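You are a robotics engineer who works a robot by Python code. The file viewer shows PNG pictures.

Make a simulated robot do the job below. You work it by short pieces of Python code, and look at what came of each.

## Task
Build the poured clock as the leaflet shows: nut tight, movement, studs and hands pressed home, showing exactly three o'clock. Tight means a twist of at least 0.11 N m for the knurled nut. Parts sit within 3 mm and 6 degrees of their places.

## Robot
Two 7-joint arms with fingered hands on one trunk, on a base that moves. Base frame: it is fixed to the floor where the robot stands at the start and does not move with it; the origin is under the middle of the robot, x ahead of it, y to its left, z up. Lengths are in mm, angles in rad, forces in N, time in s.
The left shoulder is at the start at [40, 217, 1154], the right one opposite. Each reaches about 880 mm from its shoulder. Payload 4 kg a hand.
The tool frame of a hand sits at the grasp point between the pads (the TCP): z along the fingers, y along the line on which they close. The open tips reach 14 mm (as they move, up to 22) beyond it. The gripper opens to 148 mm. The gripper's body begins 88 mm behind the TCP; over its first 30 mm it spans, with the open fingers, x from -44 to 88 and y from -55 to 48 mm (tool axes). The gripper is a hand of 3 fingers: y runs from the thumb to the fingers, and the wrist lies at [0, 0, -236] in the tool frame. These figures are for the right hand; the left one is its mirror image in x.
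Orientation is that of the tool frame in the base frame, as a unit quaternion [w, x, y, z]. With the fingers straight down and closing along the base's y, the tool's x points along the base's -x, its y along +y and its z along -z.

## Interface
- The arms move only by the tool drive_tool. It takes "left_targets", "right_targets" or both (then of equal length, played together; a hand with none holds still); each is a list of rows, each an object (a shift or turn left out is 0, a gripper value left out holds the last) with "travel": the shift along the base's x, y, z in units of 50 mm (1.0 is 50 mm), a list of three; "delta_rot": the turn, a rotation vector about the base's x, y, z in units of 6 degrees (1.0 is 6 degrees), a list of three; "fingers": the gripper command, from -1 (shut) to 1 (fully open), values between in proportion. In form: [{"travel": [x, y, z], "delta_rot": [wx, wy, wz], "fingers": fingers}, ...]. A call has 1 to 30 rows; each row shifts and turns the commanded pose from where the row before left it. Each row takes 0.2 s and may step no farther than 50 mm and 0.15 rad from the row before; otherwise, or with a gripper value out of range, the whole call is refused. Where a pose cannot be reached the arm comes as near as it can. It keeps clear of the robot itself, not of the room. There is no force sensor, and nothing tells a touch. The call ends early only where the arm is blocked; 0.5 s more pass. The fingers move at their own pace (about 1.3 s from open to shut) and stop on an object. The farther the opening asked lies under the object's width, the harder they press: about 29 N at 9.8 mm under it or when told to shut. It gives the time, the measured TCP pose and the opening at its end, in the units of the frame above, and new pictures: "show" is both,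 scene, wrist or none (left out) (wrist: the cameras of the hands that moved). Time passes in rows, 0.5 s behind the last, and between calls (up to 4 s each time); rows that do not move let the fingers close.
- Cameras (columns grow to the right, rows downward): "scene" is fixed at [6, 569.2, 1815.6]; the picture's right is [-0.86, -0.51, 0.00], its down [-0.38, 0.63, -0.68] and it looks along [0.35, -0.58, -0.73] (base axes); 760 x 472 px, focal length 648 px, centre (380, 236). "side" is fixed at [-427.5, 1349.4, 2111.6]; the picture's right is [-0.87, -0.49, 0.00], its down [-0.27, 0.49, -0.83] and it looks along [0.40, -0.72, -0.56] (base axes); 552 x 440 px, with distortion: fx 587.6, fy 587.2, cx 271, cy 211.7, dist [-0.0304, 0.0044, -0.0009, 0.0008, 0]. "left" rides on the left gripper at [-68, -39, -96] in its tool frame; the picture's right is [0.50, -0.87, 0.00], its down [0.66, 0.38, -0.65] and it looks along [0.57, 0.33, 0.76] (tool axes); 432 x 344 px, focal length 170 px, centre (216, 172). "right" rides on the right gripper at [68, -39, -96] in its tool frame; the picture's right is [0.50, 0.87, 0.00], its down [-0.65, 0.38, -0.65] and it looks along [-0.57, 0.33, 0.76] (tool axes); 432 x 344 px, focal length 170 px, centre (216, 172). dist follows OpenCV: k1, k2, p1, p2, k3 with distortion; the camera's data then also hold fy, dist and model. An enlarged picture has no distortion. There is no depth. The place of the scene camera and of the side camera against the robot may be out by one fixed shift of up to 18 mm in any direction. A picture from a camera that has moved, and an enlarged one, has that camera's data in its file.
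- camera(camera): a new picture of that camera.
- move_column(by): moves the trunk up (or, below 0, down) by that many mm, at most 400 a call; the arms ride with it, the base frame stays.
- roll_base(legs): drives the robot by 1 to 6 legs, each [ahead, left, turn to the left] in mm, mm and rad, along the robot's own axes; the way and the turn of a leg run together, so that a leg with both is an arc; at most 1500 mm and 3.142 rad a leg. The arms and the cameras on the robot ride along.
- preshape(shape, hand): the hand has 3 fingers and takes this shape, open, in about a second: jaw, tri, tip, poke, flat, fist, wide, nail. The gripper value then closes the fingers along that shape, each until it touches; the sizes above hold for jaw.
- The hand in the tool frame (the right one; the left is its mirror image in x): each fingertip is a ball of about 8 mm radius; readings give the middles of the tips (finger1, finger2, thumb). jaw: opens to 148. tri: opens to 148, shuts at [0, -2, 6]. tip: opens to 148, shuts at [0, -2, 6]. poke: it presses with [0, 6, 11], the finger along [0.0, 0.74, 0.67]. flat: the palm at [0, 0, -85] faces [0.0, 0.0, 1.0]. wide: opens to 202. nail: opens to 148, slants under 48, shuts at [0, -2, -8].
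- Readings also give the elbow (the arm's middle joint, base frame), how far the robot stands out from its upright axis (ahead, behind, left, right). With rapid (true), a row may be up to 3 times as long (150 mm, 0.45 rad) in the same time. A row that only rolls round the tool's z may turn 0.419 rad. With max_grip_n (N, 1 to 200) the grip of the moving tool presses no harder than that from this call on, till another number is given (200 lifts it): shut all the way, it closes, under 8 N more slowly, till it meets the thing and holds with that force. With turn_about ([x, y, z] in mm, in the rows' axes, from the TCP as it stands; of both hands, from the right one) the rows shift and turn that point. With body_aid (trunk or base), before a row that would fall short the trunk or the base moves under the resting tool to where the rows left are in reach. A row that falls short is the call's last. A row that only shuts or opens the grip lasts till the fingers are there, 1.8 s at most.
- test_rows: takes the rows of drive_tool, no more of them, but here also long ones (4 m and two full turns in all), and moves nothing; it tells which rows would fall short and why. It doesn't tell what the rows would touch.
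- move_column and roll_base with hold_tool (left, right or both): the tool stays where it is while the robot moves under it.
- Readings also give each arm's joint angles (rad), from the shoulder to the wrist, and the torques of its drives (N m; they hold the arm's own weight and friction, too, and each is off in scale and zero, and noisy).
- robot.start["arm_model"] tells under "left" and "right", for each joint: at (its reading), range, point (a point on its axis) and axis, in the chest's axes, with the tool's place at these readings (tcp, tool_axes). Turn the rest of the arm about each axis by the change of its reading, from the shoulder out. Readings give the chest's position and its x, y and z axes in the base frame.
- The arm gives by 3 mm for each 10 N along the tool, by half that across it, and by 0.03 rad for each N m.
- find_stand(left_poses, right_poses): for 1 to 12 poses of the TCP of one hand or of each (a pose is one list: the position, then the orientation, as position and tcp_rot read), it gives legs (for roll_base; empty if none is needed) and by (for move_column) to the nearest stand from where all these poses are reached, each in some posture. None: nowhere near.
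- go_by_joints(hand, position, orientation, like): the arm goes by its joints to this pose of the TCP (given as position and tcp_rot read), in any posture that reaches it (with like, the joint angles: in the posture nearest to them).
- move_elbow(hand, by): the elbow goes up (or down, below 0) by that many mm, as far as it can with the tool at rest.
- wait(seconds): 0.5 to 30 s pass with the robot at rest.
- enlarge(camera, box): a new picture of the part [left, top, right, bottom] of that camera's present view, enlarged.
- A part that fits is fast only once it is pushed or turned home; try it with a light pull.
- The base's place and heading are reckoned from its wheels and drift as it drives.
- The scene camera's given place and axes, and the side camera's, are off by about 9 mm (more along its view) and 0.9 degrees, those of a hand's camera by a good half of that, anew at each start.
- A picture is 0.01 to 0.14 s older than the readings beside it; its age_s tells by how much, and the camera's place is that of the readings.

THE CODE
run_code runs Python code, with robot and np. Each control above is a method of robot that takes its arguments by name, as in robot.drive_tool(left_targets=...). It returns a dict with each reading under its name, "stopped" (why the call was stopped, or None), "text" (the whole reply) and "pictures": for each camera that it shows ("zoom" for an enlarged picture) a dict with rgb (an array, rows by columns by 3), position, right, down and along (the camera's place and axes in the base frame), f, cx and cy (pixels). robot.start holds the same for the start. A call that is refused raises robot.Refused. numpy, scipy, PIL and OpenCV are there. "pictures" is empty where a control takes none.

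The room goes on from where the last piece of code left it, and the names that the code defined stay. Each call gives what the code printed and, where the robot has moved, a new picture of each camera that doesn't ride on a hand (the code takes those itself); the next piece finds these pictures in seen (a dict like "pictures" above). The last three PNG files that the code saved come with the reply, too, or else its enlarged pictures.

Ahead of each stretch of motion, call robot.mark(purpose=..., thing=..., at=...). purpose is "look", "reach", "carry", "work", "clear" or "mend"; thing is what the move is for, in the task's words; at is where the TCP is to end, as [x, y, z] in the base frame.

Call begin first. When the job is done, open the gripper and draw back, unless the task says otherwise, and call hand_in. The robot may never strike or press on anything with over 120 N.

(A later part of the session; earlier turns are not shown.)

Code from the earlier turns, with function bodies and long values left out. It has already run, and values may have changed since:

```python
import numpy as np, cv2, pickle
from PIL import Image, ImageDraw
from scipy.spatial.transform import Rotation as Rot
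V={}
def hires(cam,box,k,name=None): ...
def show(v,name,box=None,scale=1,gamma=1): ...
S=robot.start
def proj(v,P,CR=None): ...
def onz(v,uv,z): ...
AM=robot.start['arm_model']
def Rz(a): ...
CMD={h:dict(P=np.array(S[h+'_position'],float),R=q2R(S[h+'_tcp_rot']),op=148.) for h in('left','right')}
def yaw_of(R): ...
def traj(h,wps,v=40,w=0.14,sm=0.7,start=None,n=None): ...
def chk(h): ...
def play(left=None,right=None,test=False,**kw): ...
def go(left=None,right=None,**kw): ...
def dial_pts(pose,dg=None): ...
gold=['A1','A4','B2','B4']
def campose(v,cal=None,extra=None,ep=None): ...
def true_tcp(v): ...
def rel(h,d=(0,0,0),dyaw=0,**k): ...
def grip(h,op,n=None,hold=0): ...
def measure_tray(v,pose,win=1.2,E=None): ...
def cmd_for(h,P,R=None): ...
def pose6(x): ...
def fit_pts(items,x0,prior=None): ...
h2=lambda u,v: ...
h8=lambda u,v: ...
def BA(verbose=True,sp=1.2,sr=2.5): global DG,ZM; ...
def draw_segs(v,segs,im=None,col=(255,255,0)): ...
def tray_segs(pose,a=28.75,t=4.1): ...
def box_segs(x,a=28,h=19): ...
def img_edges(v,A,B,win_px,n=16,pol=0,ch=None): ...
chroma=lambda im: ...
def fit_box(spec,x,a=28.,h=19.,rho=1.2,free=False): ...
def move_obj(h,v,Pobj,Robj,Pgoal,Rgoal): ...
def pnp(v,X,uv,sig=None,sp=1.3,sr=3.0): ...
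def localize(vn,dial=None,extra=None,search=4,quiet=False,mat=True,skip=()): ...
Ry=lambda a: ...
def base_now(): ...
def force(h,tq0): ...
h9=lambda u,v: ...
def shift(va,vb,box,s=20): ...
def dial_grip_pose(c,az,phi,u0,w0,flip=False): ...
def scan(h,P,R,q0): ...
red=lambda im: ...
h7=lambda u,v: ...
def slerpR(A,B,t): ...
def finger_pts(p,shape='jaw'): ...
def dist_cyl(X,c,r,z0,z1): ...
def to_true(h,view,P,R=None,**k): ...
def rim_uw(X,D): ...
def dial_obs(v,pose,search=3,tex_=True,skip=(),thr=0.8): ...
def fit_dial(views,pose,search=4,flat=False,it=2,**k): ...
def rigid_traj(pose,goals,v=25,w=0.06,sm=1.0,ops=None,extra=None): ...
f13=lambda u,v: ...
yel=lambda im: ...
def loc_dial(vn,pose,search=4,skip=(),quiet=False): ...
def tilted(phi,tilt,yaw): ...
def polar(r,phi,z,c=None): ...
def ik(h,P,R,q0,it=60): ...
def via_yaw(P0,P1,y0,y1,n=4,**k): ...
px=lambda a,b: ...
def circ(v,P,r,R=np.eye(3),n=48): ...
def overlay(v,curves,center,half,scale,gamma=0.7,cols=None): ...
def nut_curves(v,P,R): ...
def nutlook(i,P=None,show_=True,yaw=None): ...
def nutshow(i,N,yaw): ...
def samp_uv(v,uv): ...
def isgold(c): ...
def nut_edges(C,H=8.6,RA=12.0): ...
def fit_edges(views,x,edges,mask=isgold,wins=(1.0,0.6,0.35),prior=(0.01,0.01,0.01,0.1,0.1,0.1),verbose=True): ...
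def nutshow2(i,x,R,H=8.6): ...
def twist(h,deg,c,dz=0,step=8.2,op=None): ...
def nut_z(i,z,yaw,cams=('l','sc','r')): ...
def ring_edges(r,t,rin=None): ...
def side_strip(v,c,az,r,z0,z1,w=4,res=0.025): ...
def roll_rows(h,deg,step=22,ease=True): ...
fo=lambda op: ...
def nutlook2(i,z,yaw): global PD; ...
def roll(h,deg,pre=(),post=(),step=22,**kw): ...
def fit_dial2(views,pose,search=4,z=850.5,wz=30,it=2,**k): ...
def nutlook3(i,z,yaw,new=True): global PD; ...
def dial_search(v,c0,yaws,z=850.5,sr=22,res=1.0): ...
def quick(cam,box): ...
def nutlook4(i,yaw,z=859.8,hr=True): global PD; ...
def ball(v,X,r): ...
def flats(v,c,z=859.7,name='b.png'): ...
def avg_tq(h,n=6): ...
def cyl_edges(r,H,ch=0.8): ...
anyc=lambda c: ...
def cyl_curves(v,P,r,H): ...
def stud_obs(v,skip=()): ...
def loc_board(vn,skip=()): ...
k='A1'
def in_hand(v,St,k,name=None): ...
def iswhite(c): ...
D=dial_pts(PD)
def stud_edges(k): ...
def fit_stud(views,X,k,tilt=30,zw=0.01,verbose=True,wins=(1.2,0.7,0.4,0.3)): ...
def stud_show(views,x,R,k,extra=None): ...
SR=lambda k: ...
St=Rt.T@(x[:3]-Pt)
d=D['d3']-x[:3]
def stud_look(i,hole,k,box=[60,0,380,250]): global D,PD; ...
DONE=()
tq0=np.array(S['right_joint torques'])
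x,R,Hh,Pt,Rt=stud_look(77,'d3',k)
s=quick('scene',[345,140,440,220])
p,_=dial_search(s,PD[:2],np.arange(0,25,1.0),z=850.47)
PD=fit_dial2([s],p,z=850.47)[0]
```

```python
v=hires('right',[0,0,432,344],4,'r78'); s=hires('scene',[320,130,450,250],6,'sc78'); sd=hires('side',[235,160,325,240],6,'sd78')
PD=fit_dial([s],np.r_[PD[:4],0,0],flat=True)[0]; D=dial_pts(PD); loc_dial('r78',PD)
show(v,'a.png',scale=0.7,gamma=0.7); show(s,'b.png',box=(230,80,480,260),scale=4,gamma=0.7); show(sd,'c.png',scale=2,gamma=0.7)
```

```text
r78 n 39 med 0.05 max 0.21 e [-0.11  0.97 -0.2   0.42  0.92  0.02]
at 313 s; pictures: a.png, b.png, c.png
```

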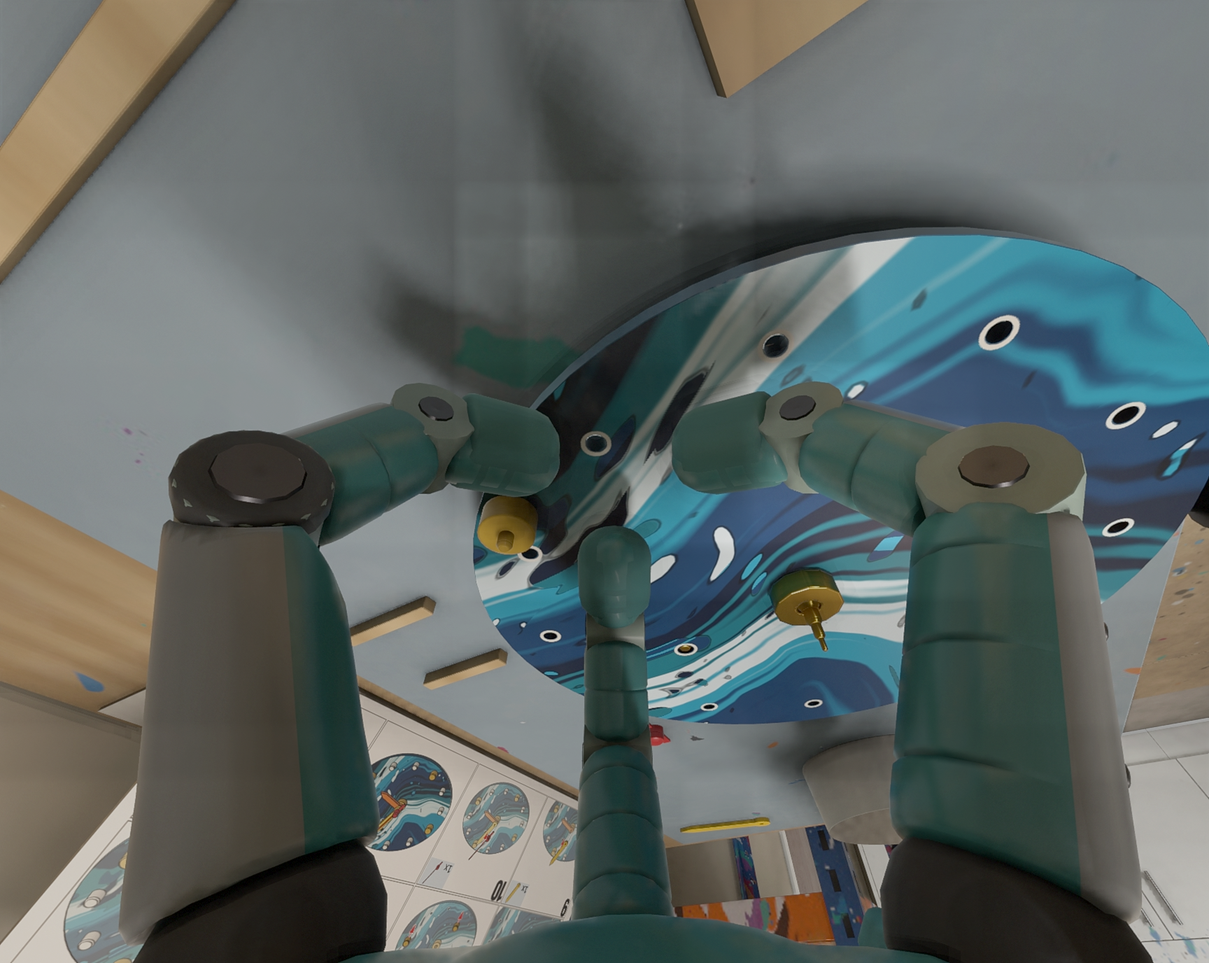

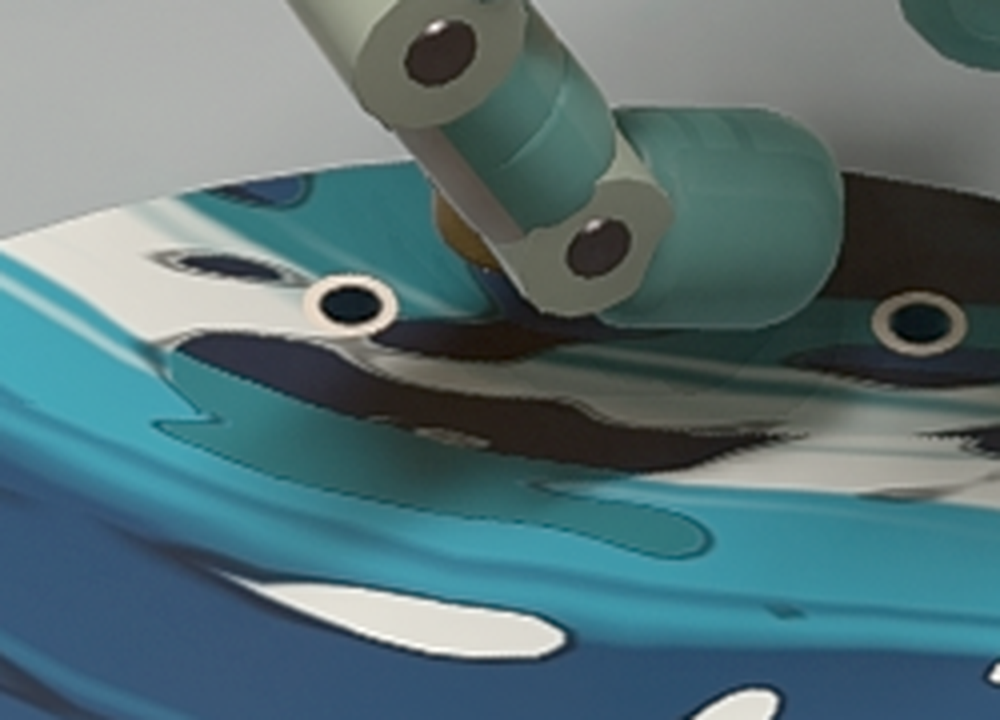

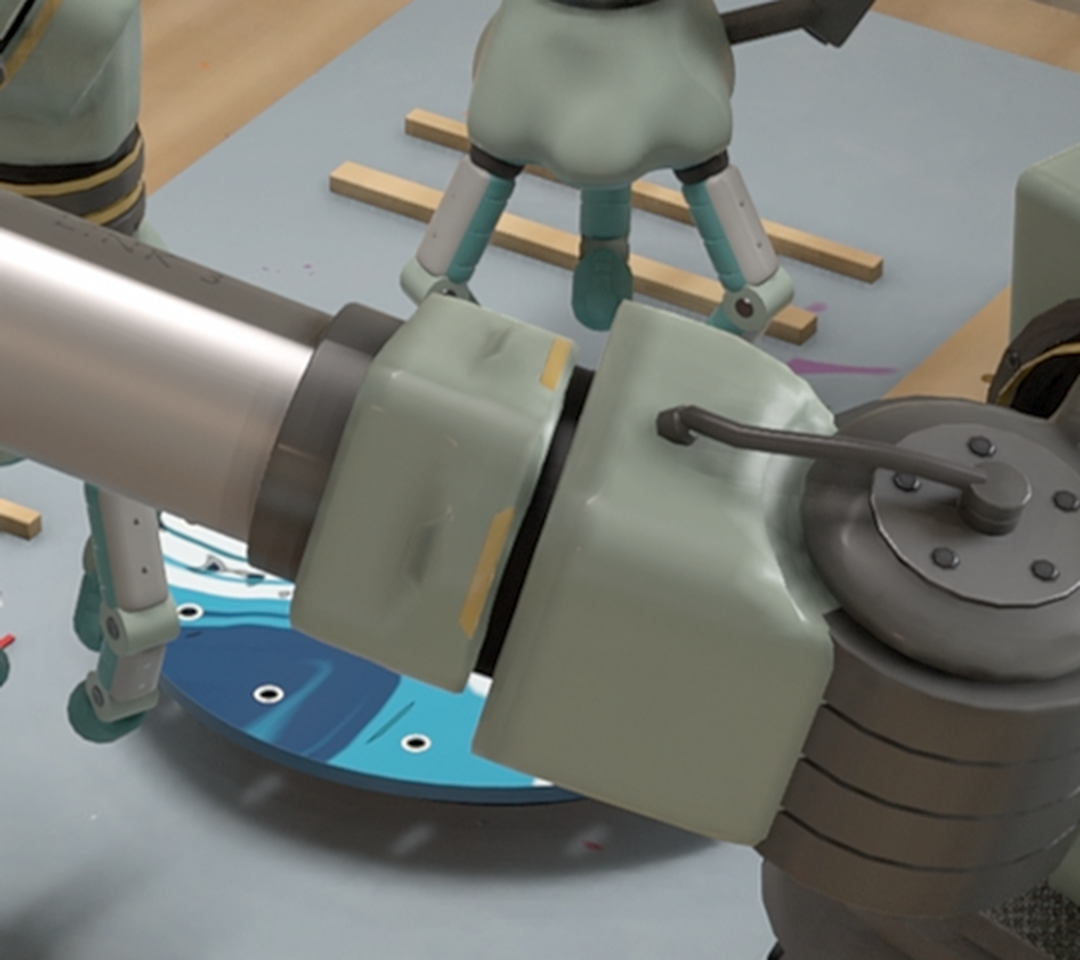

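```python
v=V['r78']
vz=hires('right',[150,160,210,215],6,'tmp2'); vz['e']=v['e'].copy(); vz['ep']=v['ep']
Xs=onz(v,(507/0.7,532/0.7),850.47+9.7); print(Xs,np.hypot(*(Xs[:2]-PD[:2])))
def inv_edges(C):
    E=[]; az=np.arctan2(C[1],C[0])
    for a in az+np.radians(np.arange(0,360,5)):
        n=np.array([np.cos(a),np.sin(a),0]); t=np.array([-n[1],n[0],0]); c=np.cos(a-az)
        E.append((n*9,t))
        if c>0.3: E.append((n*9+[0,0,-8.7],t))
    return np.array([e[0] for e in E]),np.array([e[1] for e in E])
x,R=fit_edges([vz],np.r_[Xs,0,0,0],inv_edges,wins=(1.5,0.8,0.4),prior=(.01,.01,300,100,300,300)); US=x[:3]
Image.fromarray(np.hstack([side_strip(vz,US,np.degrees(np.arctan2(*(campose(vz)[0]-US)[1::-1])),0,845,875,w=13,res=0.04),overlay(vz,[circ(vz,US,9),circ(vz,US+[0,0,6],2.9),circ(vz,US,2.9)],proj(vz,US),75,5)[0]])).save('a.png')
def frame(z,cam_dir,h):
    """tool frame with z given and the camera on the side cam_dir"""
    z=np.array(z,float); z/=np.linalg.norm(z); c=np.array(cam_dir,float); c-=z*(c@z); c/=np.linalg.norm(c)
    a=np.radians(-30 if h=='right' else 210); x=c*np.cos(a)-np.cross(z,c)*np.sin(a); return np.c_[x,np.cross(z,x),z]
def rows_to(h,P,R,n=6):
    c=CMD[h]; rv=Rot.from_matrix(R@c['R'].T).as_rotvec()
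    return [{'travel':((np.array(P)-c['P'])/50/n).tolist(),'delta_rot':(np.degrees(rv)/6/n).tolist()}]*n
for az in(90,110):
    u=np.array([np.cos(np.radians(az)),np.sin(np.radians(az)),0]); M=np.array([520,-300,950.])
    Rr=frame(u,[0,0,1],'right'); Rl=frame(-u,Rot.from_rotvec(u*np.radians(60)).apply([0,0,1]),'left')
    for gap in(60,-3):
        print(az,gap,robot.test_rows(right_targets=rows_to('right',M-u*gap/2,Rr),left_targets=rows_to('left',M+u*gap/2,Rl))['text'][:600])
```

```text
[ 560.42 -416.12  860.17] 115.0293099655404
pos [ 561.54 -415.11  860.17] yaw 0.0 tilt deg [ 0. -0.] n [97] med 0.136
90 60 right hand would fall short: row 3, 4, 5, 6 (row 3: joint 5 at its end (1 is at the shoulder); short by 22.0 mm and 0.489 rad; another posture of the arm reaches the last pose; with body_aid the robot looks for a place from which the rows are in reach)
left fingertips at the last pose, as now bent (base frame): [[541.0, -275.0, 938.0], [501.0, -275.0, 938.0], [521.0, -275.0, 973.0]]
right fingertips at the last pose, as now bent (base frame): [[540.0, -338.0, 964.0], [519.0, -338.0, 927.0], [498.0, -338.0, 964.0]]
90 -3 right hand would fall short: row 3, 4, 5, 6 (row 3: joint 5, 6 at its end (1 is at the shoulder); short by 22.0 mm and 0.419 rad; another posture of the arm reaches the last pose; with body_aid the robot looks for a place from which the rows are in reach)
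left fingertips at the last pose, as now bent (base frame): [[541.0, -306.0, 938.0], [501.0, -306.0, 938.0], [521.0, -306.0, 973.0]]
right fingertips at the last pose, as now bent (base frame): [[540.0, -307.0, 964.0], [519.0, -307.0, 927.0], [498.0, -307.0, 964.0]]
110 60 right hand would fall short: row 2, 3, 4, 5, 6 (row 2: the arm is stretched; short by 3.0 mm and 0.052 rad; no clear posture reaches the last pose from here; it does with the base 100.0 mm ahead and 0.0 to the left; it does with the tool turned by [0.122, 0.052, -0.506] rad about the base axes; with body_aid the robot looks for a place from which the rows are in reach)
left fingertips at the last pose, as now bent (base frame): [[532.0, -269.0, 938.0], [494.0, -283.0, 938.0], [513.0, -276.0, 973.0]]
right fingertips at the last pose, as now bent (base frame): [[552.0, -329.0, 964.0], [532.0, -
110 -3 right hand would fall short: row 3, 4, 5, 6 (row 3: joint 5, 6 at its end (1 is at the shoulder); short by 23.0 mm and 0.401 rad; the last pose is in reach with the trunk moved by -50.0 mm; with body_aid the robot looks for a place from which the rows are in reach)
left fingertips at the last pose, as now bent (base frame): [[543.0, -299.0, 938.0], [505.0, -313.0, 938.0], [524.0, -306.0, 973.0]]
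right fingertips at the last pose, as now bent (base frame): [[541.0, -299.0, 964.0], [521.0, -306.0, 927.0], [502.0, -313.0, 964.0]]
at 313 s; pictures: scene, side, a.png
```

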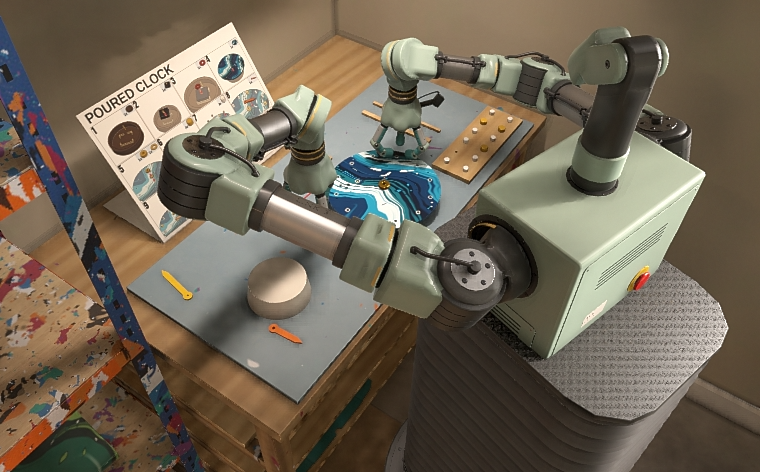

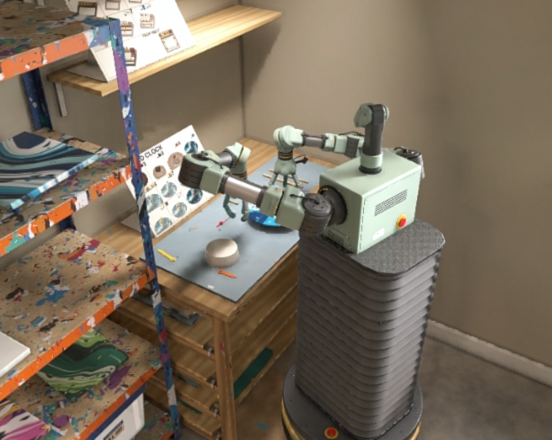

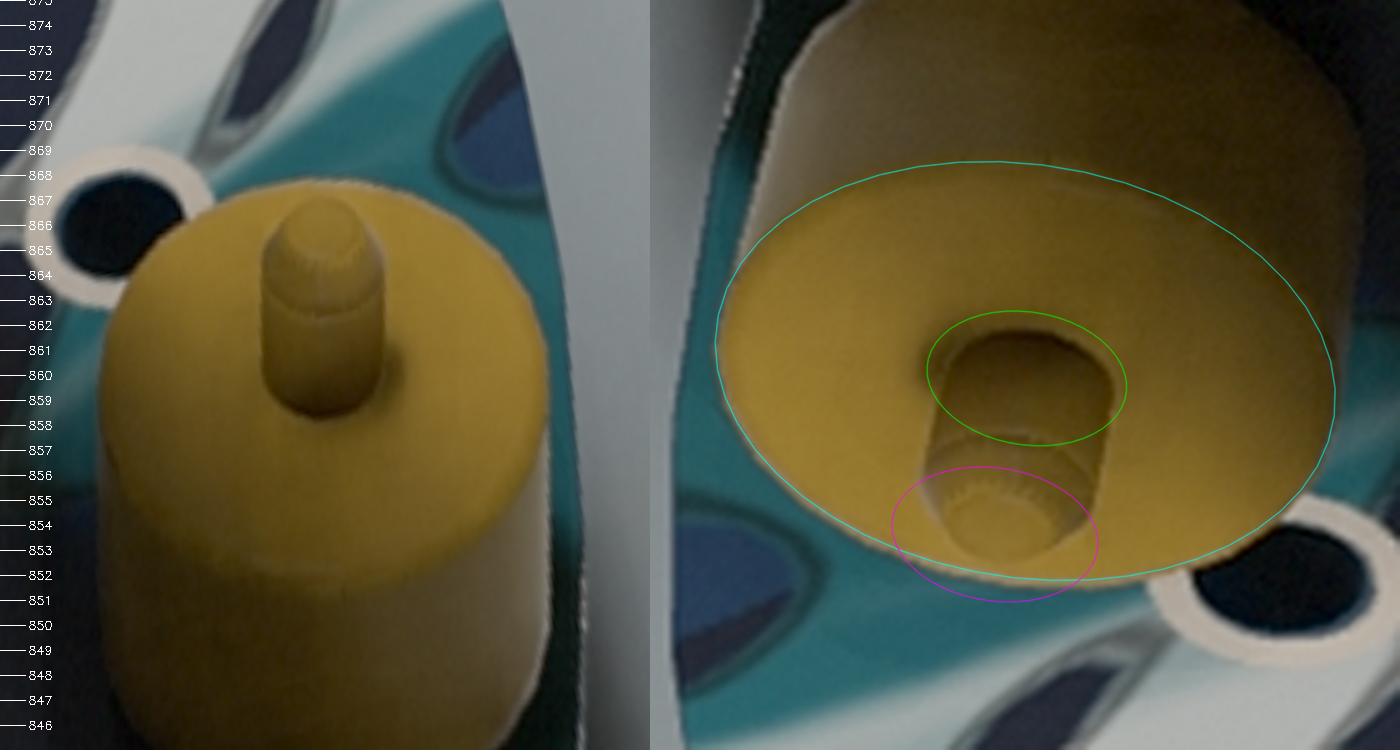

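```python
RG={h:np.array(AM[h]['range']) for h in('left','right')}
def track(h,P,R,n=16,q0=None,start=None):
    c=start or CMD[h]; rv=Rot.from_matrix(R@c['R'].T).as_rotvec(); q=np.array(S[h+'_joint angles'] if q0 is None else q0); m=9
    for i in range(1,n+1):
        q,pts,e=ik(h,c['P']+(np.array(P)-c['P'])*i/n,Rot.from_rotvec(rv*i/n).as_matrix()@c['R'],q,it=25)
        m=min(m,np.minimum(q-RG[h][:,0],RG[h][:,1]-q).min()) if e<0.02 else -9
    return m,q,pts
def minrot(h,z):
    z0=CMD[h]['R'][:,2]; a=np.cross(z0,z); return Rot.from_rotvec(a/np.linalg.norm(a)*np.arccos(z0@z)).as_matrix()@CMD[h]['R']
for M in([470,-290,950],[540,-300,950]):
  for az in(20,35,50,65):
    for el in(0,-15):
        u=np.array([np.cos(np.radians(az))*np.cos(np.radians(el)),np.sin(np.radians(az))*np.cos(np.radians(el)),np.sin(np.radians(el))])
        mr,qr,pr=track('right',M,minrot('right',u)); ml,ql,pl=track('left',M,minrot('left',-u))
        print(M,az,el,'R %.2f'%mr,qr.round(1),pr[3].round(0),'L %.2f'%ml,ql.round(1),pl[3].round(0))
```

```text
[470, -290, 950] 20 0 R 0.14 [ 0.2  0.5 -0.6  2.3  0.3 -0.7 -1.1] [  30. -494.  828.] L 0.24 [ 1.3  0.1 -1.8  0.5 -1.1  2.6 -1.8] [ 485.  -48. 1048.]
[470, -290, 950] 20 -15 R 0.08 [ 0.4  0.5 -0.7  2.4  0.6 -1.2 -0.9] [  88. -532.  860.] L -9.00 [ 1.2  0.  -1.7  0.3 -1.6  3.2 -2.3] [ 462.  -65. 1007.]
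[470, -290, 950] 35 0 R 0.28 [ 0.2  0.4 -0.4  2.2  1.2 -0.7 -1.7] [  35. -492.  827.] L 0.59 [ 1.2  0.4 -1.5  1.  -0.8  1.8 -1.4] [ 500.   59. 1027.]
[470, -290, 950] 35 -15 R 0.21 [ 0.3  0.5 -0.5  2.3  1.1 -1.1 -1.2] [  78. -524.  852.] L 0.59 [ 1.1  0.3 -1.5  0.8 -0.8  2.1 -1.6] [483.  34. 992.]
[470, -290, 950] 50 0 R 0.47 [ 0.2  0.3 -0.3  2.   1.8 -1.1 -1.7] [  69. -477.  825.] L 0.59 [ 1.   0.5 -1.3  1.4 -0.7  1.3 -1.4] [484. 129. 997.]
[470, -290, 950] 50 -15 R 0.39 [ 0.4  0.5 -0.4  2.1  1.7 -1.2 -1.3] [  98. -526.  859.] L 0.60 [ 0.9  0.5 -1.3  1.2 -0.6  1.5 -1.6] [466. 109. 959.]
[470, -290, 950] 65 0 R 0.64 [ 0.4  0.4 -0.3  1.8  2.2 -1.4 -1.5] [ 111. -496.  845.] L 0.57 [ 0.9  0.7 -1.2  1.7 -0.8  0.9 -1.4] [455. 178. 966.]
[470, -290, 950] 65 -15 R 0.61 [ 0.5  0.5 -0.4  1.9  2.1 -1.4 -1.3] [ 131. -536.  879.] L 0.57 [ 0.7  0.6 -1.   1.5 -0.6  1.1 -1.7] [428. 157. 921.]
[540, -300, 950] 20 0 R 0.33 [ 0.3  0.4 -0.6  2.1  0.5 -0.6 -1.3] [  87. -485.  833.] L -9.00 [ 1.3  0.  -1.7  0.2 -1.2  2.7 -1.8] [ 473.  -82. 1054.]
[540, -300, 950] 20 -15 R 0.31 [ 0.5  0.4 -0.7  2.2  0.7 -1.1 -1. ] [ 132. -517.  866.] L -9.00 [ 1.2  0.  -1.7  0.2 -1.6  3.3 -2.3] [ 467.  -64. 1017.]
[540, -300, 950] 35 0 R 0.48 [ 0.3  0.3 -0.4  2.   1.4 -0.7 -1.8] [  97. -479.  832.] L -9.00 [ 1.3  0.  -1.7  0.1 -1.2  2.7 -2.1] [ 484.  -51. 1048.]
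[540, -300, 950] 35 -15 R 0.45 [ 0.5  0.4 -0.5  2.1  1.2 -1.1 -1.3] [ 132. -509.  860.] L -9.00 [ 1.2 -0.  -1.5  0.1 -1.2  2.8 -2.1] [ 472.  -54. 1019.]
[540, -300, 950] 50 0 R 0.65 [ 0.4  0.2 -0.3  1.8  1.9 -1.2 -1.8] [ 133. -466.  839.] L 0.59 [ 1.2  0.4 -1.4  0.9 -0.8  1.7 -1.6] [ 497.   70. 1018.]
[540, -300, 950] 50 -15 R 0.65 [ 0.5  0.4 -0.4  1.9  1.7 -1.3 -1.4] [ 154. -508.  871.] L 0.60 [ 1.1  0.3 -1.3  0.7 -0.7  1.9 -1.8] [481.  37. 987.]
[540, -300, 950] 65 0 R 0.61 [ 0.6  0.3 -0.3  1.5  2.2 -1.5 -1.6] [ 175. -484.  868.] L 0.59 [ 1.   0.6 -1.2  1.3 -0.8  1.1 -1.5] [475. 137. 983.]
[540, -300, 950] 65 -15 R 0.70 [ 0.7  0.3 -0.4  1.6  2.1 -1.5 -1.4] [ 188. -517.  898.] L 0.59 [ 0.9  0.5 -1.1  1.2 -0.6  1.3 -1.8] [456. 113. 945.]
at 313 s; pictures: none, as the robot has not moved
```

```python
import inspect
r=robot.camera(camera='scene')
from PIL import Image
Image.fromarray(r['pictures']['scene']['rgb']).save('a.png')
r=robot.camera(camera='right')
Image.fromarray(r['pictures']['right']['rgb']).resize((864,688),Image.LANCZOS).save('b.png')
r=robot.enlarge(camera='scene',box=[300,110,480,260])
Image.fromarray(r['pictures']['zoom']['rgb']).save('c.png')
print(r['text'][:1500])
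```

```text
3.15 times; it has an f, cx and cy of its own
at 313 s; pictures: a.png, b.png, c.png
```

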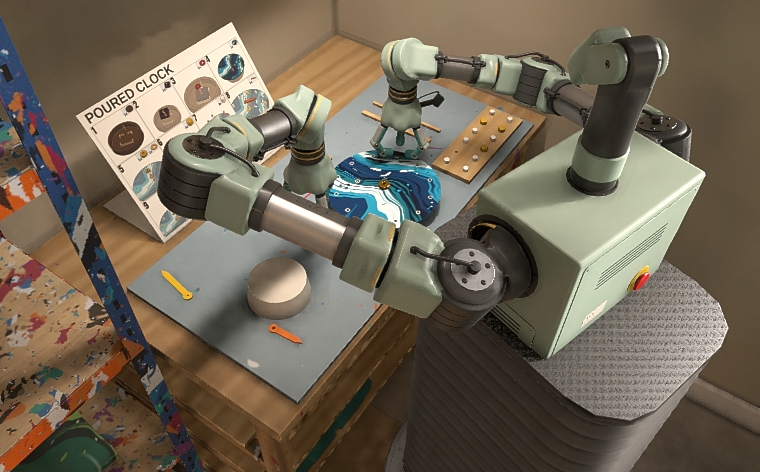

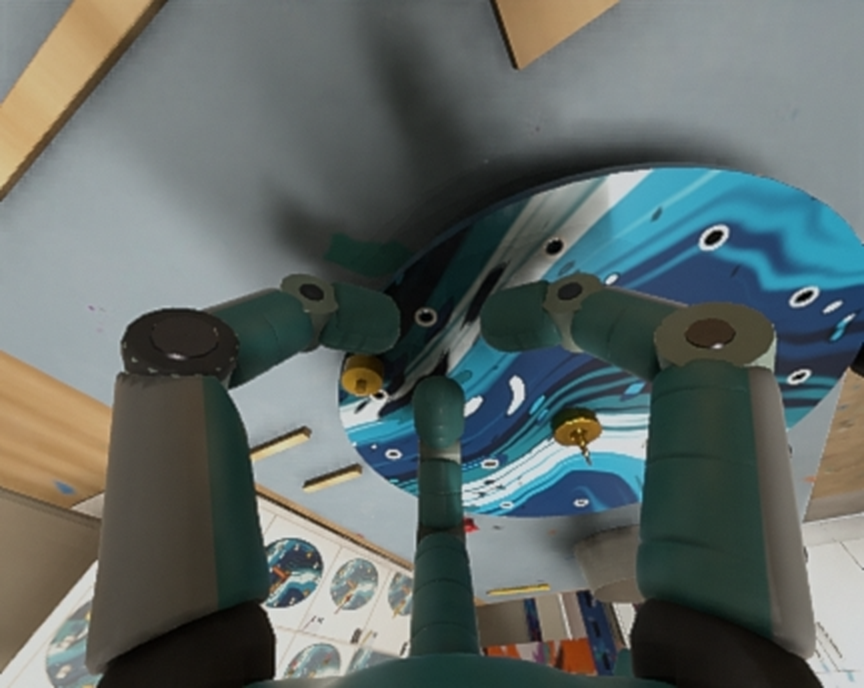

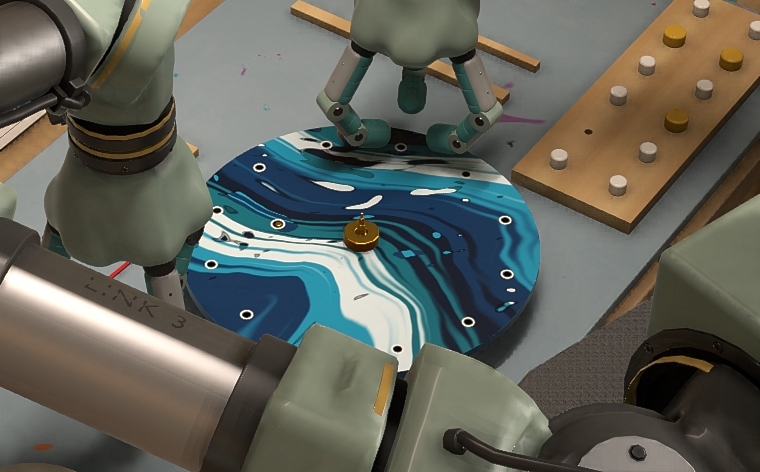

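```python
def zdir(az,el): 
    a,e=np.radians([az,el]); return np.array([np.cos(a)*np.cos(e),np.sin(a)*np.cos(e),np.sin(e)])
def roll_to_match(Rr,Rl):
    # left roll so that its fingers sit in the gaps of the right's
    f=Rr@np.array([0,-1,0.]); fl=Rl.T@f; a=np.degrees(np.arctan2(fl[1],fl[0]))  # az of right thumb in left frame
    d=(a-(-30)+60)%120-60   # want it at -30 mod 120
    return d
res=[]
for M in [(560,-300,950),(540,-300,960),(580,-300,960),(560,-260,960),(600,-330,960),(520,-260,960)]:
  for az in (45,55,65,75):
    for el in (-15,-8,0):
        z=zdir(az,el); Rr=minrot('right',z); Rl=minrot('left',-z)
        d=roll_to_match(Rr,Rl); Rl2=Rl@Rz(np.radians(d))
        mr,qr,pr=track('right',M,Rr,n=10); ml,ql,pl=track('left',M,Rl2,n=10)
        res.append((min(mr,ml),M,az,el,round(d),mr,ml,pr[3],pl[3],qr,ql))
res.sort(key=lambda x:-x[0])
for x in res[:16]: print(x[1:5],np.round(x[5:7],2),np.round(x[7]),np.round(x[8]),np.round(x[9],2),np.round(x[10],2))
```

```text
((540, -300, 960), 65, -15, -44) [0.73 0.63] [ 191. -520.  902.] [468. 120. 965.] [ 0.68  0.35 -0.42  1.62  2.09 -1.49 -1.34] [ 0.94  0.5  -1.22  1.19 -0.47  1.29 -1.09]
((560, -300, 950), 65, -15, -44) [0.71 0.63] [ 205. -510.  905.] [472. 101. 968.] [ 0.71  0.31 -0.42  1.52  2.09 -1.5  -1.4 ] [ 0.96  0.45 -1.25  1.04 -0.5   1.41 -1.15]
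((520, -260, 960), 65, -15, -44) [0.72 0.63] [ 182. -506.  886.] [459. 167. 967.] [ 0.62  0.32 -0.45  1.77  1.98 -1.43 -1.25] [ 0.9   0.63 -1.24  1.36 -0.42  1.24 -1.1 ]
((580, -300, 960), 65, -15, -44) [0.68 0.63] [ 224. -505.  918.] [479.  88. 980.] [ 0.76  0.27 -0.42  1.44  2.09 -1.52 -1.41] [ 1.01  0.42 -1.26  0.93 -0.51  1.49 -1.16]
((540, -300, 960), 55, -15, -24) [0.71 0.63] [ 168. -514.  882.] [482.  74. 984.] [ 0.59  0.35 -0.39  1.79  1.84 -1.34 -1.37] [ 1.04  0.39 -1.32  0.92 -0.58  1.66 -1.37]
((540, -300, 960), 65, -8, -44) [0.71 0.63] [ 183. -506.  886.] [475. 132. 980.] [ 0.62  0.31 -0.36  1.58  2.15 -1.46 -1.46] [ 0.98  0.54 -1.24  1.26 -0.54  1.19 -0.95]
((560, -260, 960), 65, -15, -44) [0.65 0.63] [ 213. -492.  900.] [472. 141. 979.] [ 0.7   0.25 -0.45  1.59  1.99 -1.46 -1.32] [ 0.97  0.57 -1.28  1.14 -0.45  1.41 -1.15]
((600, -330, 960), 65, -8, -44) [0.63 0.62] [ 234. -499.  923.] [ 489.   51. 1001.] [ 0.79  0.25 -0.35  1.23  2.23 -1.57 -1.59] [ 1.1   0.34 -1.28  0.78 -0.62  1.51 -1.09]
((560, -300, 950), 55, -15, -24) [0.71 0.62] [ 181. -504.  884.] [483.  44. 988.] [ 0.61  0.31 -0.39  1.7   1.84 -1.35 -1.44] [ 1.07  0.31 -1.36  0.71 -0.64  1.84 -1.48]
((560, -300, 950), 65, -8, -44) [0.68 0.62] [ 198. -497.  891.] [479. 115. 983.] [ 0.65  0.27 -0.36  1.47  2.16 -1.48 -1.52] [ 1.    0.5  -1.26  1.12 -0.56  1.3  -1.02]
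((520, -260, 960), 65, -8, -44) [0.69 0.62] [ 171. -490.  870.] [465. 178. 984.] [ 0.56  0.29 -0.39  1.73  2.04 -1.39 -1.38] [ 0.95  0.67 -1.26  1.43 -0.49  1.14 -0.97]
((580, -300, 960), 65, -8, -44) [0.64 0.62] [ 217. -492.  903.] [486. 102. 994.] [ 0.71  0.24 -0.36  1.4   2.16 -1.5  -1.52] [ 1.05  0.47 -1.28  1.02 -0.57  1.38 -1.04]
((540, -300, 960), 55, -8, -24) [0.71 0.62] [ 158. -496.  865.] [489.  88. 999.] [ 0.52  0.31 -0.32  1.76  1.9  -1.29 -1.52] [ 1.08  0.44 -1.34  1.01 -0.63  1.55 -1.27]
((560, -260, 960), 55, -15, -24) [0.66 0.62] [ 191. -486.  880.] [486.  92. 994.] [ 0.62  0.26 -0.44  1.77  1.73 -1.32 -1.34] [ 1.07  0.44 -1.38  0.87 -0.58  1.79 -1.45]
((560, -260, 960), 65, -8, -44) [0.62 0.62] [ 204. -477.  884.] [478. 154. 995.] [ 0.64  0.22 -0.39  1.56  2.05 -1.42 -1.45] [ 1.01  0.61 -1.29  1.22 -0.51  1.31 -1.03]
((560, -300, 950), 55, -8, -24) [0.68 0.62] [ 171. -487.  868.] [ 490.   63. 1002.] [ 0.55  0.27 -0.33  1.66  1.91 -1.3  -1.59] [ 1.1   0.37 -1.37  0.82 -0.67  1.71 -1.36]
at 313 s; pictures: none, as the robot has not moved
```

```python
M=np.array([560,-300,975.]); zr=zdir(62,-10)
Rr=minrot('right',zr); Rl=minrot('left',-zr); d=roll_to_match(Rr,Rl); Rl=Rl@Rz(np.radians(d)); print(d)
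mr,qr,pr=track('right',M,Rr,n=10); ml,ql,pl=track('left',M,Rl,n=10)
print(mr,qr,'\n',np.round(pr)); print(ml,ql,'\n',np.round(pl))
print('cams',M+Rr@np.array([68,-39,-96]),M+Rl@np.array([-68,-39,-96]))
for h,R in(('right',Rr),('left',Rl)):
    print(h,[np.round(R@np.array([np.cos(np.radians(a)),np.sin(np.radians(a)),0]),2) for a in(30,150,270)])
print(robot.test_rows(right_targets=rows_to('right',M,Rr,n=12),left_targets=rows_to('left',M+zr*40,Rl,n=12))['text'])
```

```text
-38.0
0.6952423140724273 [ 0.67  0.29 -0.36  1.58  2.06 -1.44 -1.43] 
 [[  30. -264. 1154.]
 [   6. -330. 1154.]
 [  56. -383. 1072.]
 [ 199. -504.  896.]
 [ 289. -514.  919.]
 [ 451. -505. 1016.]
 [ 476. -457. 1006.]]
0.625232270927488 [ 1.05  0.48 -1.28  1.09 -0.55  1.39 -1.08] 
 [[ 133.   10. 1154.]
 [ 157.   76. 1154.]
 [ 254.   94. 1106.]
 [ 486.  107.  994.]
 [ 558.   55.  967.]
 [ 669.  -95.  934.]
 [ 643. -143.  944.]]
cams [ 501.83 -391.47  914.92] [ 656.49 -253.33  912.77]
right [array([-0.84,  0.37, -0.4 ]), array([0.17, 0.1 , 0.98]), array([ 0.67, -0.47, -0.58])]
left [array([-0.67,  0.47,  0.58]), array([-0.17, -0.1 , -0.98]), array([ 0.84, -0.37,  0.4 ])]
every row is in reach
left fingertips at the last pose, as now bent (base frame): [[572.0, -271.0, 947.0], [561.0, -258.0, 983.0], [596.0, -277.0, 979.0]]
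right fingertips at the last pose, as now bent (base frame): [[535.0, -299.0, 968.0], [559.0, -305.0, 1002.0], [571.0, -319.0, 964.0]]
at 313 s; pictures: scene, side
```

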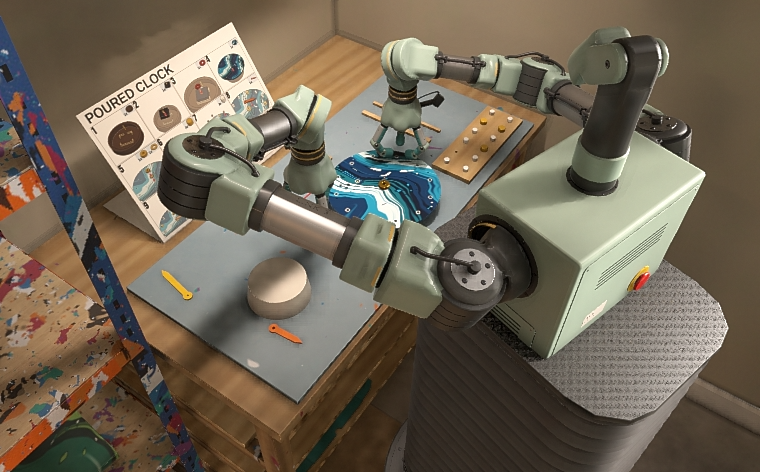

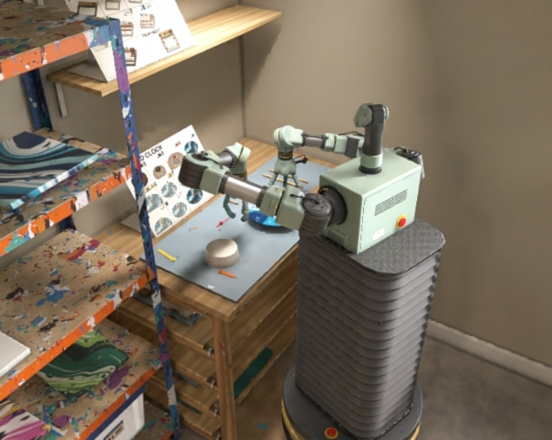

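```python
Pt,Rt=true_tcp(V['r78']); print(Pt, yaw_of(Rt))
goal=np.array([US[0],US[1],861.5])-Rt@np.array([-0.1,-1.3,0])
d=goal-Pt; print(d)
robot.mark(purpose='mend',thing='gold stud lying pin-up on the dial',at=(CMD['right']['P']+d).tolist())
t=traj('right',[rel('right',(8,1,8),op=32),rel('right',(d[0]-2,d[1],8),op=31),rel('right',d,op=31)],v=14,sm=0.6)
print(len(t),[np.round(p['P'],1) for p in t])
r=go(right=t)
v=hires('right',[60,0,380,250],5,'r79'); s=hires('scene',[320,130,450,250],6,'sc79')
pd,res,n=fit_dial2([s],PD,z=850.47,skip=DONE); print('dial',pd[:3],np.degrees(pd[3:]),n)
loc_dial('r79',PD,skip=('d2',)); Pt,Rt=true_tcp(v); print('tcp',Pt,'cmd',CMD['right']['P'])
x,R=fit_stud([v],US,'A1',tilt=300,zw=30); print(x,Rt.T@(x[:3]-Pt)); stud_show([v,s],x,R,'A1')
```

```text
[ 515.91 -421.97  866.5 ] 25.796035685120632
[44.97  7.99 -5.  ]
6 [array([ 520. , -422.2,  867.7]), array([ 529.7, -420.6,  871.8]), array([ 542.7, -418. ,  872.7]), array([ 554.5, -415.7,  870.9]), array([ 560.3, -414.8,  864.1]), array([ 561.3, -414.7,  859.8])]
dial [ 496.68 -320.36  850.47] [13.99  0.01 -0.01] [51]
r79 n 27 med 0.08 max 0.80 e [-0.47  0.23 -1.44 -0.47  0.12  0.01]
tcp [ 560.79 -414.16  861.14] cmd [ 561.35 -414.72  859.76]
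pos [ 562.1  -414.32  860.17] yaw -0.0 tilt deg [-0. -0.] n [53] med 0.050
[ 562.1  -414.32  860.17   -0.     -0.     -0.  ] [-1.11 -0.72  0.97]
at 315 s; pictures: scene, side, a.png
```

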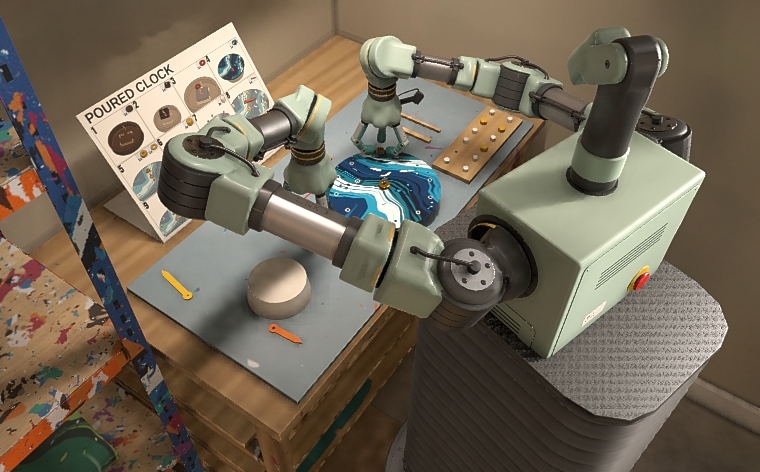

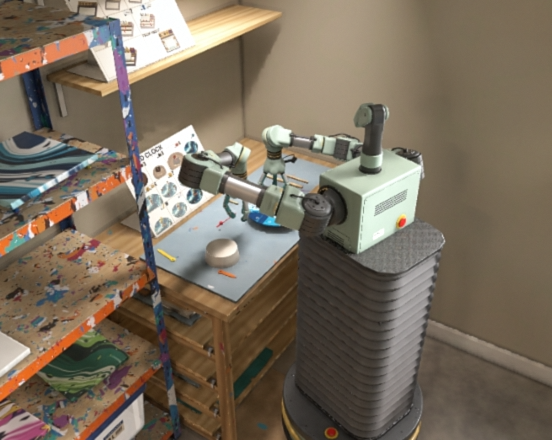

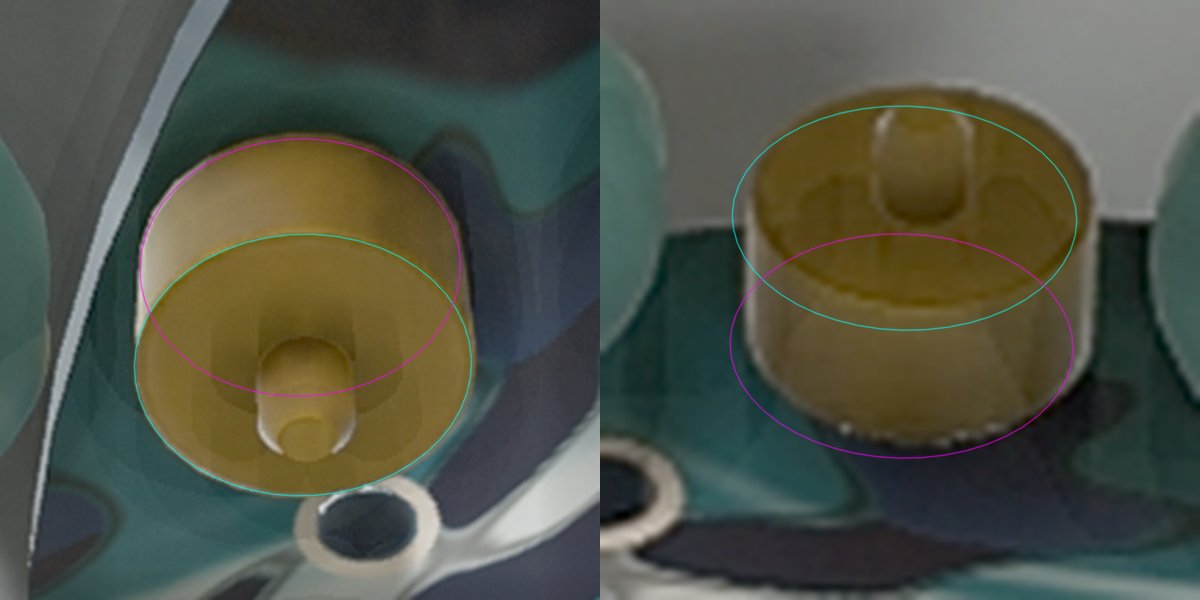

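```python
r=go(right=traj('right',[rel('right',(0,0,-12.0))],v=5,sm=0.5))
v=hires('right',[60,0,380,250],5,'r80')
loc_dial('r80',PD,skip=('d2',)); Pt,Rt=true_tcp(v); print('tcp',Pt,'cmd',CMD['right']['P'],'stud in tool',Rt.T@(US-Pt), S['right_fingertips'])
Image.fromarray(v['rgb']).resize((1120,875)).save('a.png')
```

```text
r80 n 20 med 0.08 max 1.49 e [-1.3  -0.11 -1.09 -0.62  0.55  0.2 ]
tcp [ 560.41 -413.58  849.86] cmd [ 561.35 -414.72  847.76] stud in tool [ -0.37  -1.84 -10.31] [[21.3, 12.0, -8.3], [-20.8, 11.8, -8.0], [0.1, -24.5, -8.2]]
at 316 s; pictures: scene, side, a.png
```

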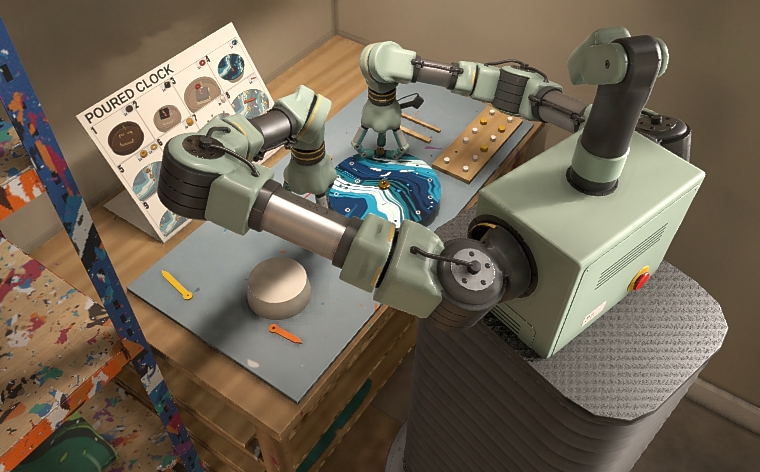

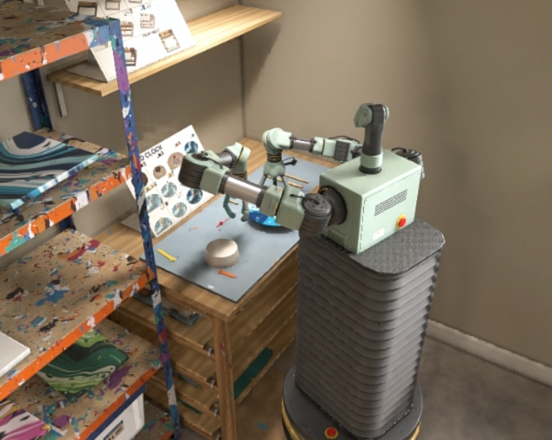

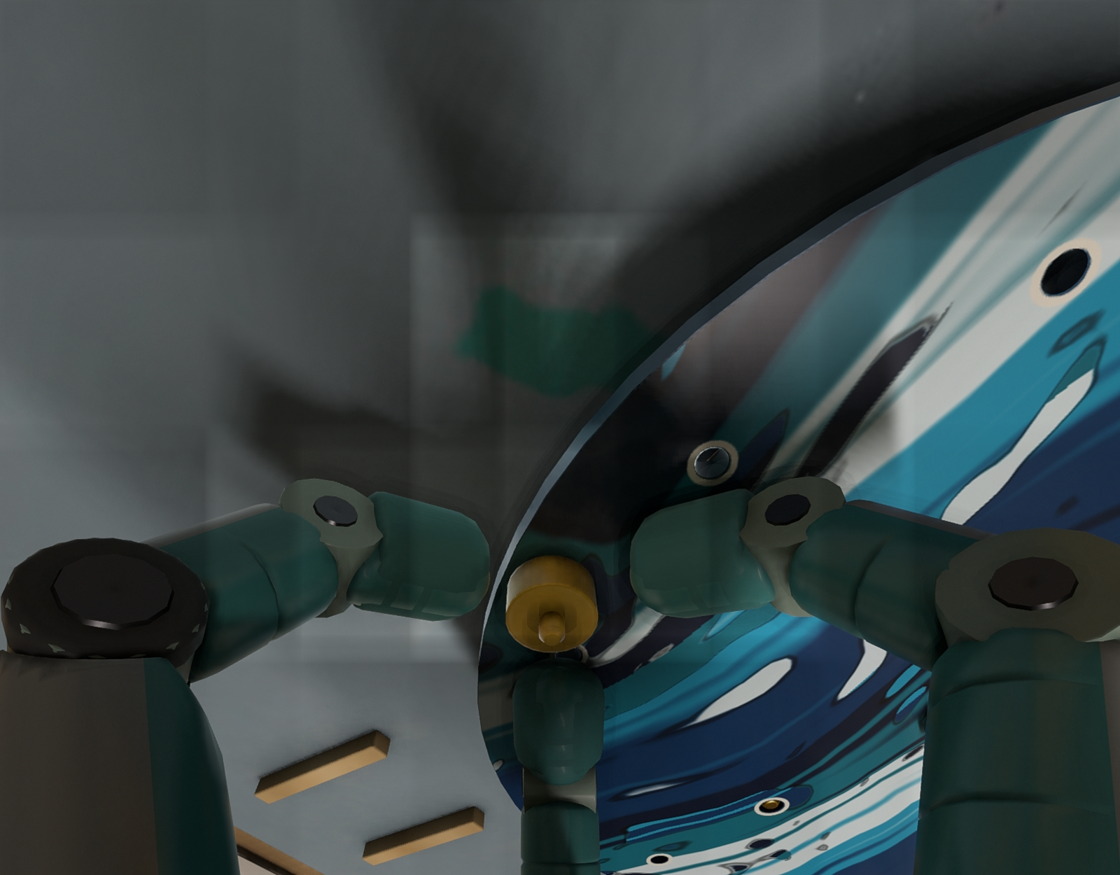

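```python
r=go(right=[rel('right',(0.4,-0.6,-1.1))])
r=grip('right',0,n=6); print(S['right_opening'],S['right_fingertips'])
r=go(right=traj('right',[rel('right',(0,0,20))],v=8,sm=0.5)); print(S['right_opening'],S['right_fingertips'])
v=hires('right',[130,90,300,230],6,'r81'); s=hires('scene',[320,130,450,250],6,'sc81')
pd,res,n=fit_dial2([s],PD,z=850.47,skip=DONE); print('dial',pd[:3],np.degrees(pd[3:]),n)
Image.fromarray(v['rgb']).save('a.png'); Image.fromarray(s['rgb']).save('b.png')
```

```text
Traceback (most recent call last):
  File "code169", line 2, in <module>
    r=go(right=[rel('right',(0.4,-0.6,-1.1))])
  File "code22", line 16, in go
    assert play(left,right,test=True),'not in reach'
           ~~~~^^^^^^^^^^^^^^^^^^^^^^
  File "code22", line 10, in play
    txt=robot.test_rows(**{h+'_targets':torows(h,t) for h,t in T_.items()})['text']
                                        ~~~~~~^^^^^
  File "code21", line 43, in torows
    if abs(p['op']-c['op'])>1e-6: row['fingers']=float(np.clip(p['op']/74-1,-1,1))
           ~^^^^^^
KeyError: 'op'
at 316 s; pictures: none, as the robot has not moved
```

```python
r=go(right=[rel('right',(0.4,-0.6,-1.1),op=CMD['right']['op'])])
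r=grip('right',0,n=6); print(S['right_opening'],S['right_fingertips'])
r=go(right=traj('right',[rel('right',(0,0,20))],v=8,sm=0.5)); print(S['right_opening'],S['right_fingertips'])
v=hires('right',[130,90,300,230],6,'r81'); s=hires('scene',[320,130,450,250],6,'sc81')
pd,res,n=fit_dial2([s],PD,z=850.47,skip=DONE); print('dial',pd[:3],np.degrees(pd[3:]),n)
Image.fromarray(v['rgb']).save('a.png'); Image.fromarray(s['rgb']).save('b.png')
```

```text
14.5 [[13.6, 6.6, -8.5], [-11.8, 6.2, -8.6], [0.0, -15.7, -9.4]]
14.6 [[13.6, 6.6, -8.5], [-11.8, 6.2, -8.6], [0.0, -15.7, -9.4]]
dial [ 496.67 -320.38  850.47] [14.    0.01 -0.01] [53]
at 319 s; pictures: scene, side, a.png, b.png
```

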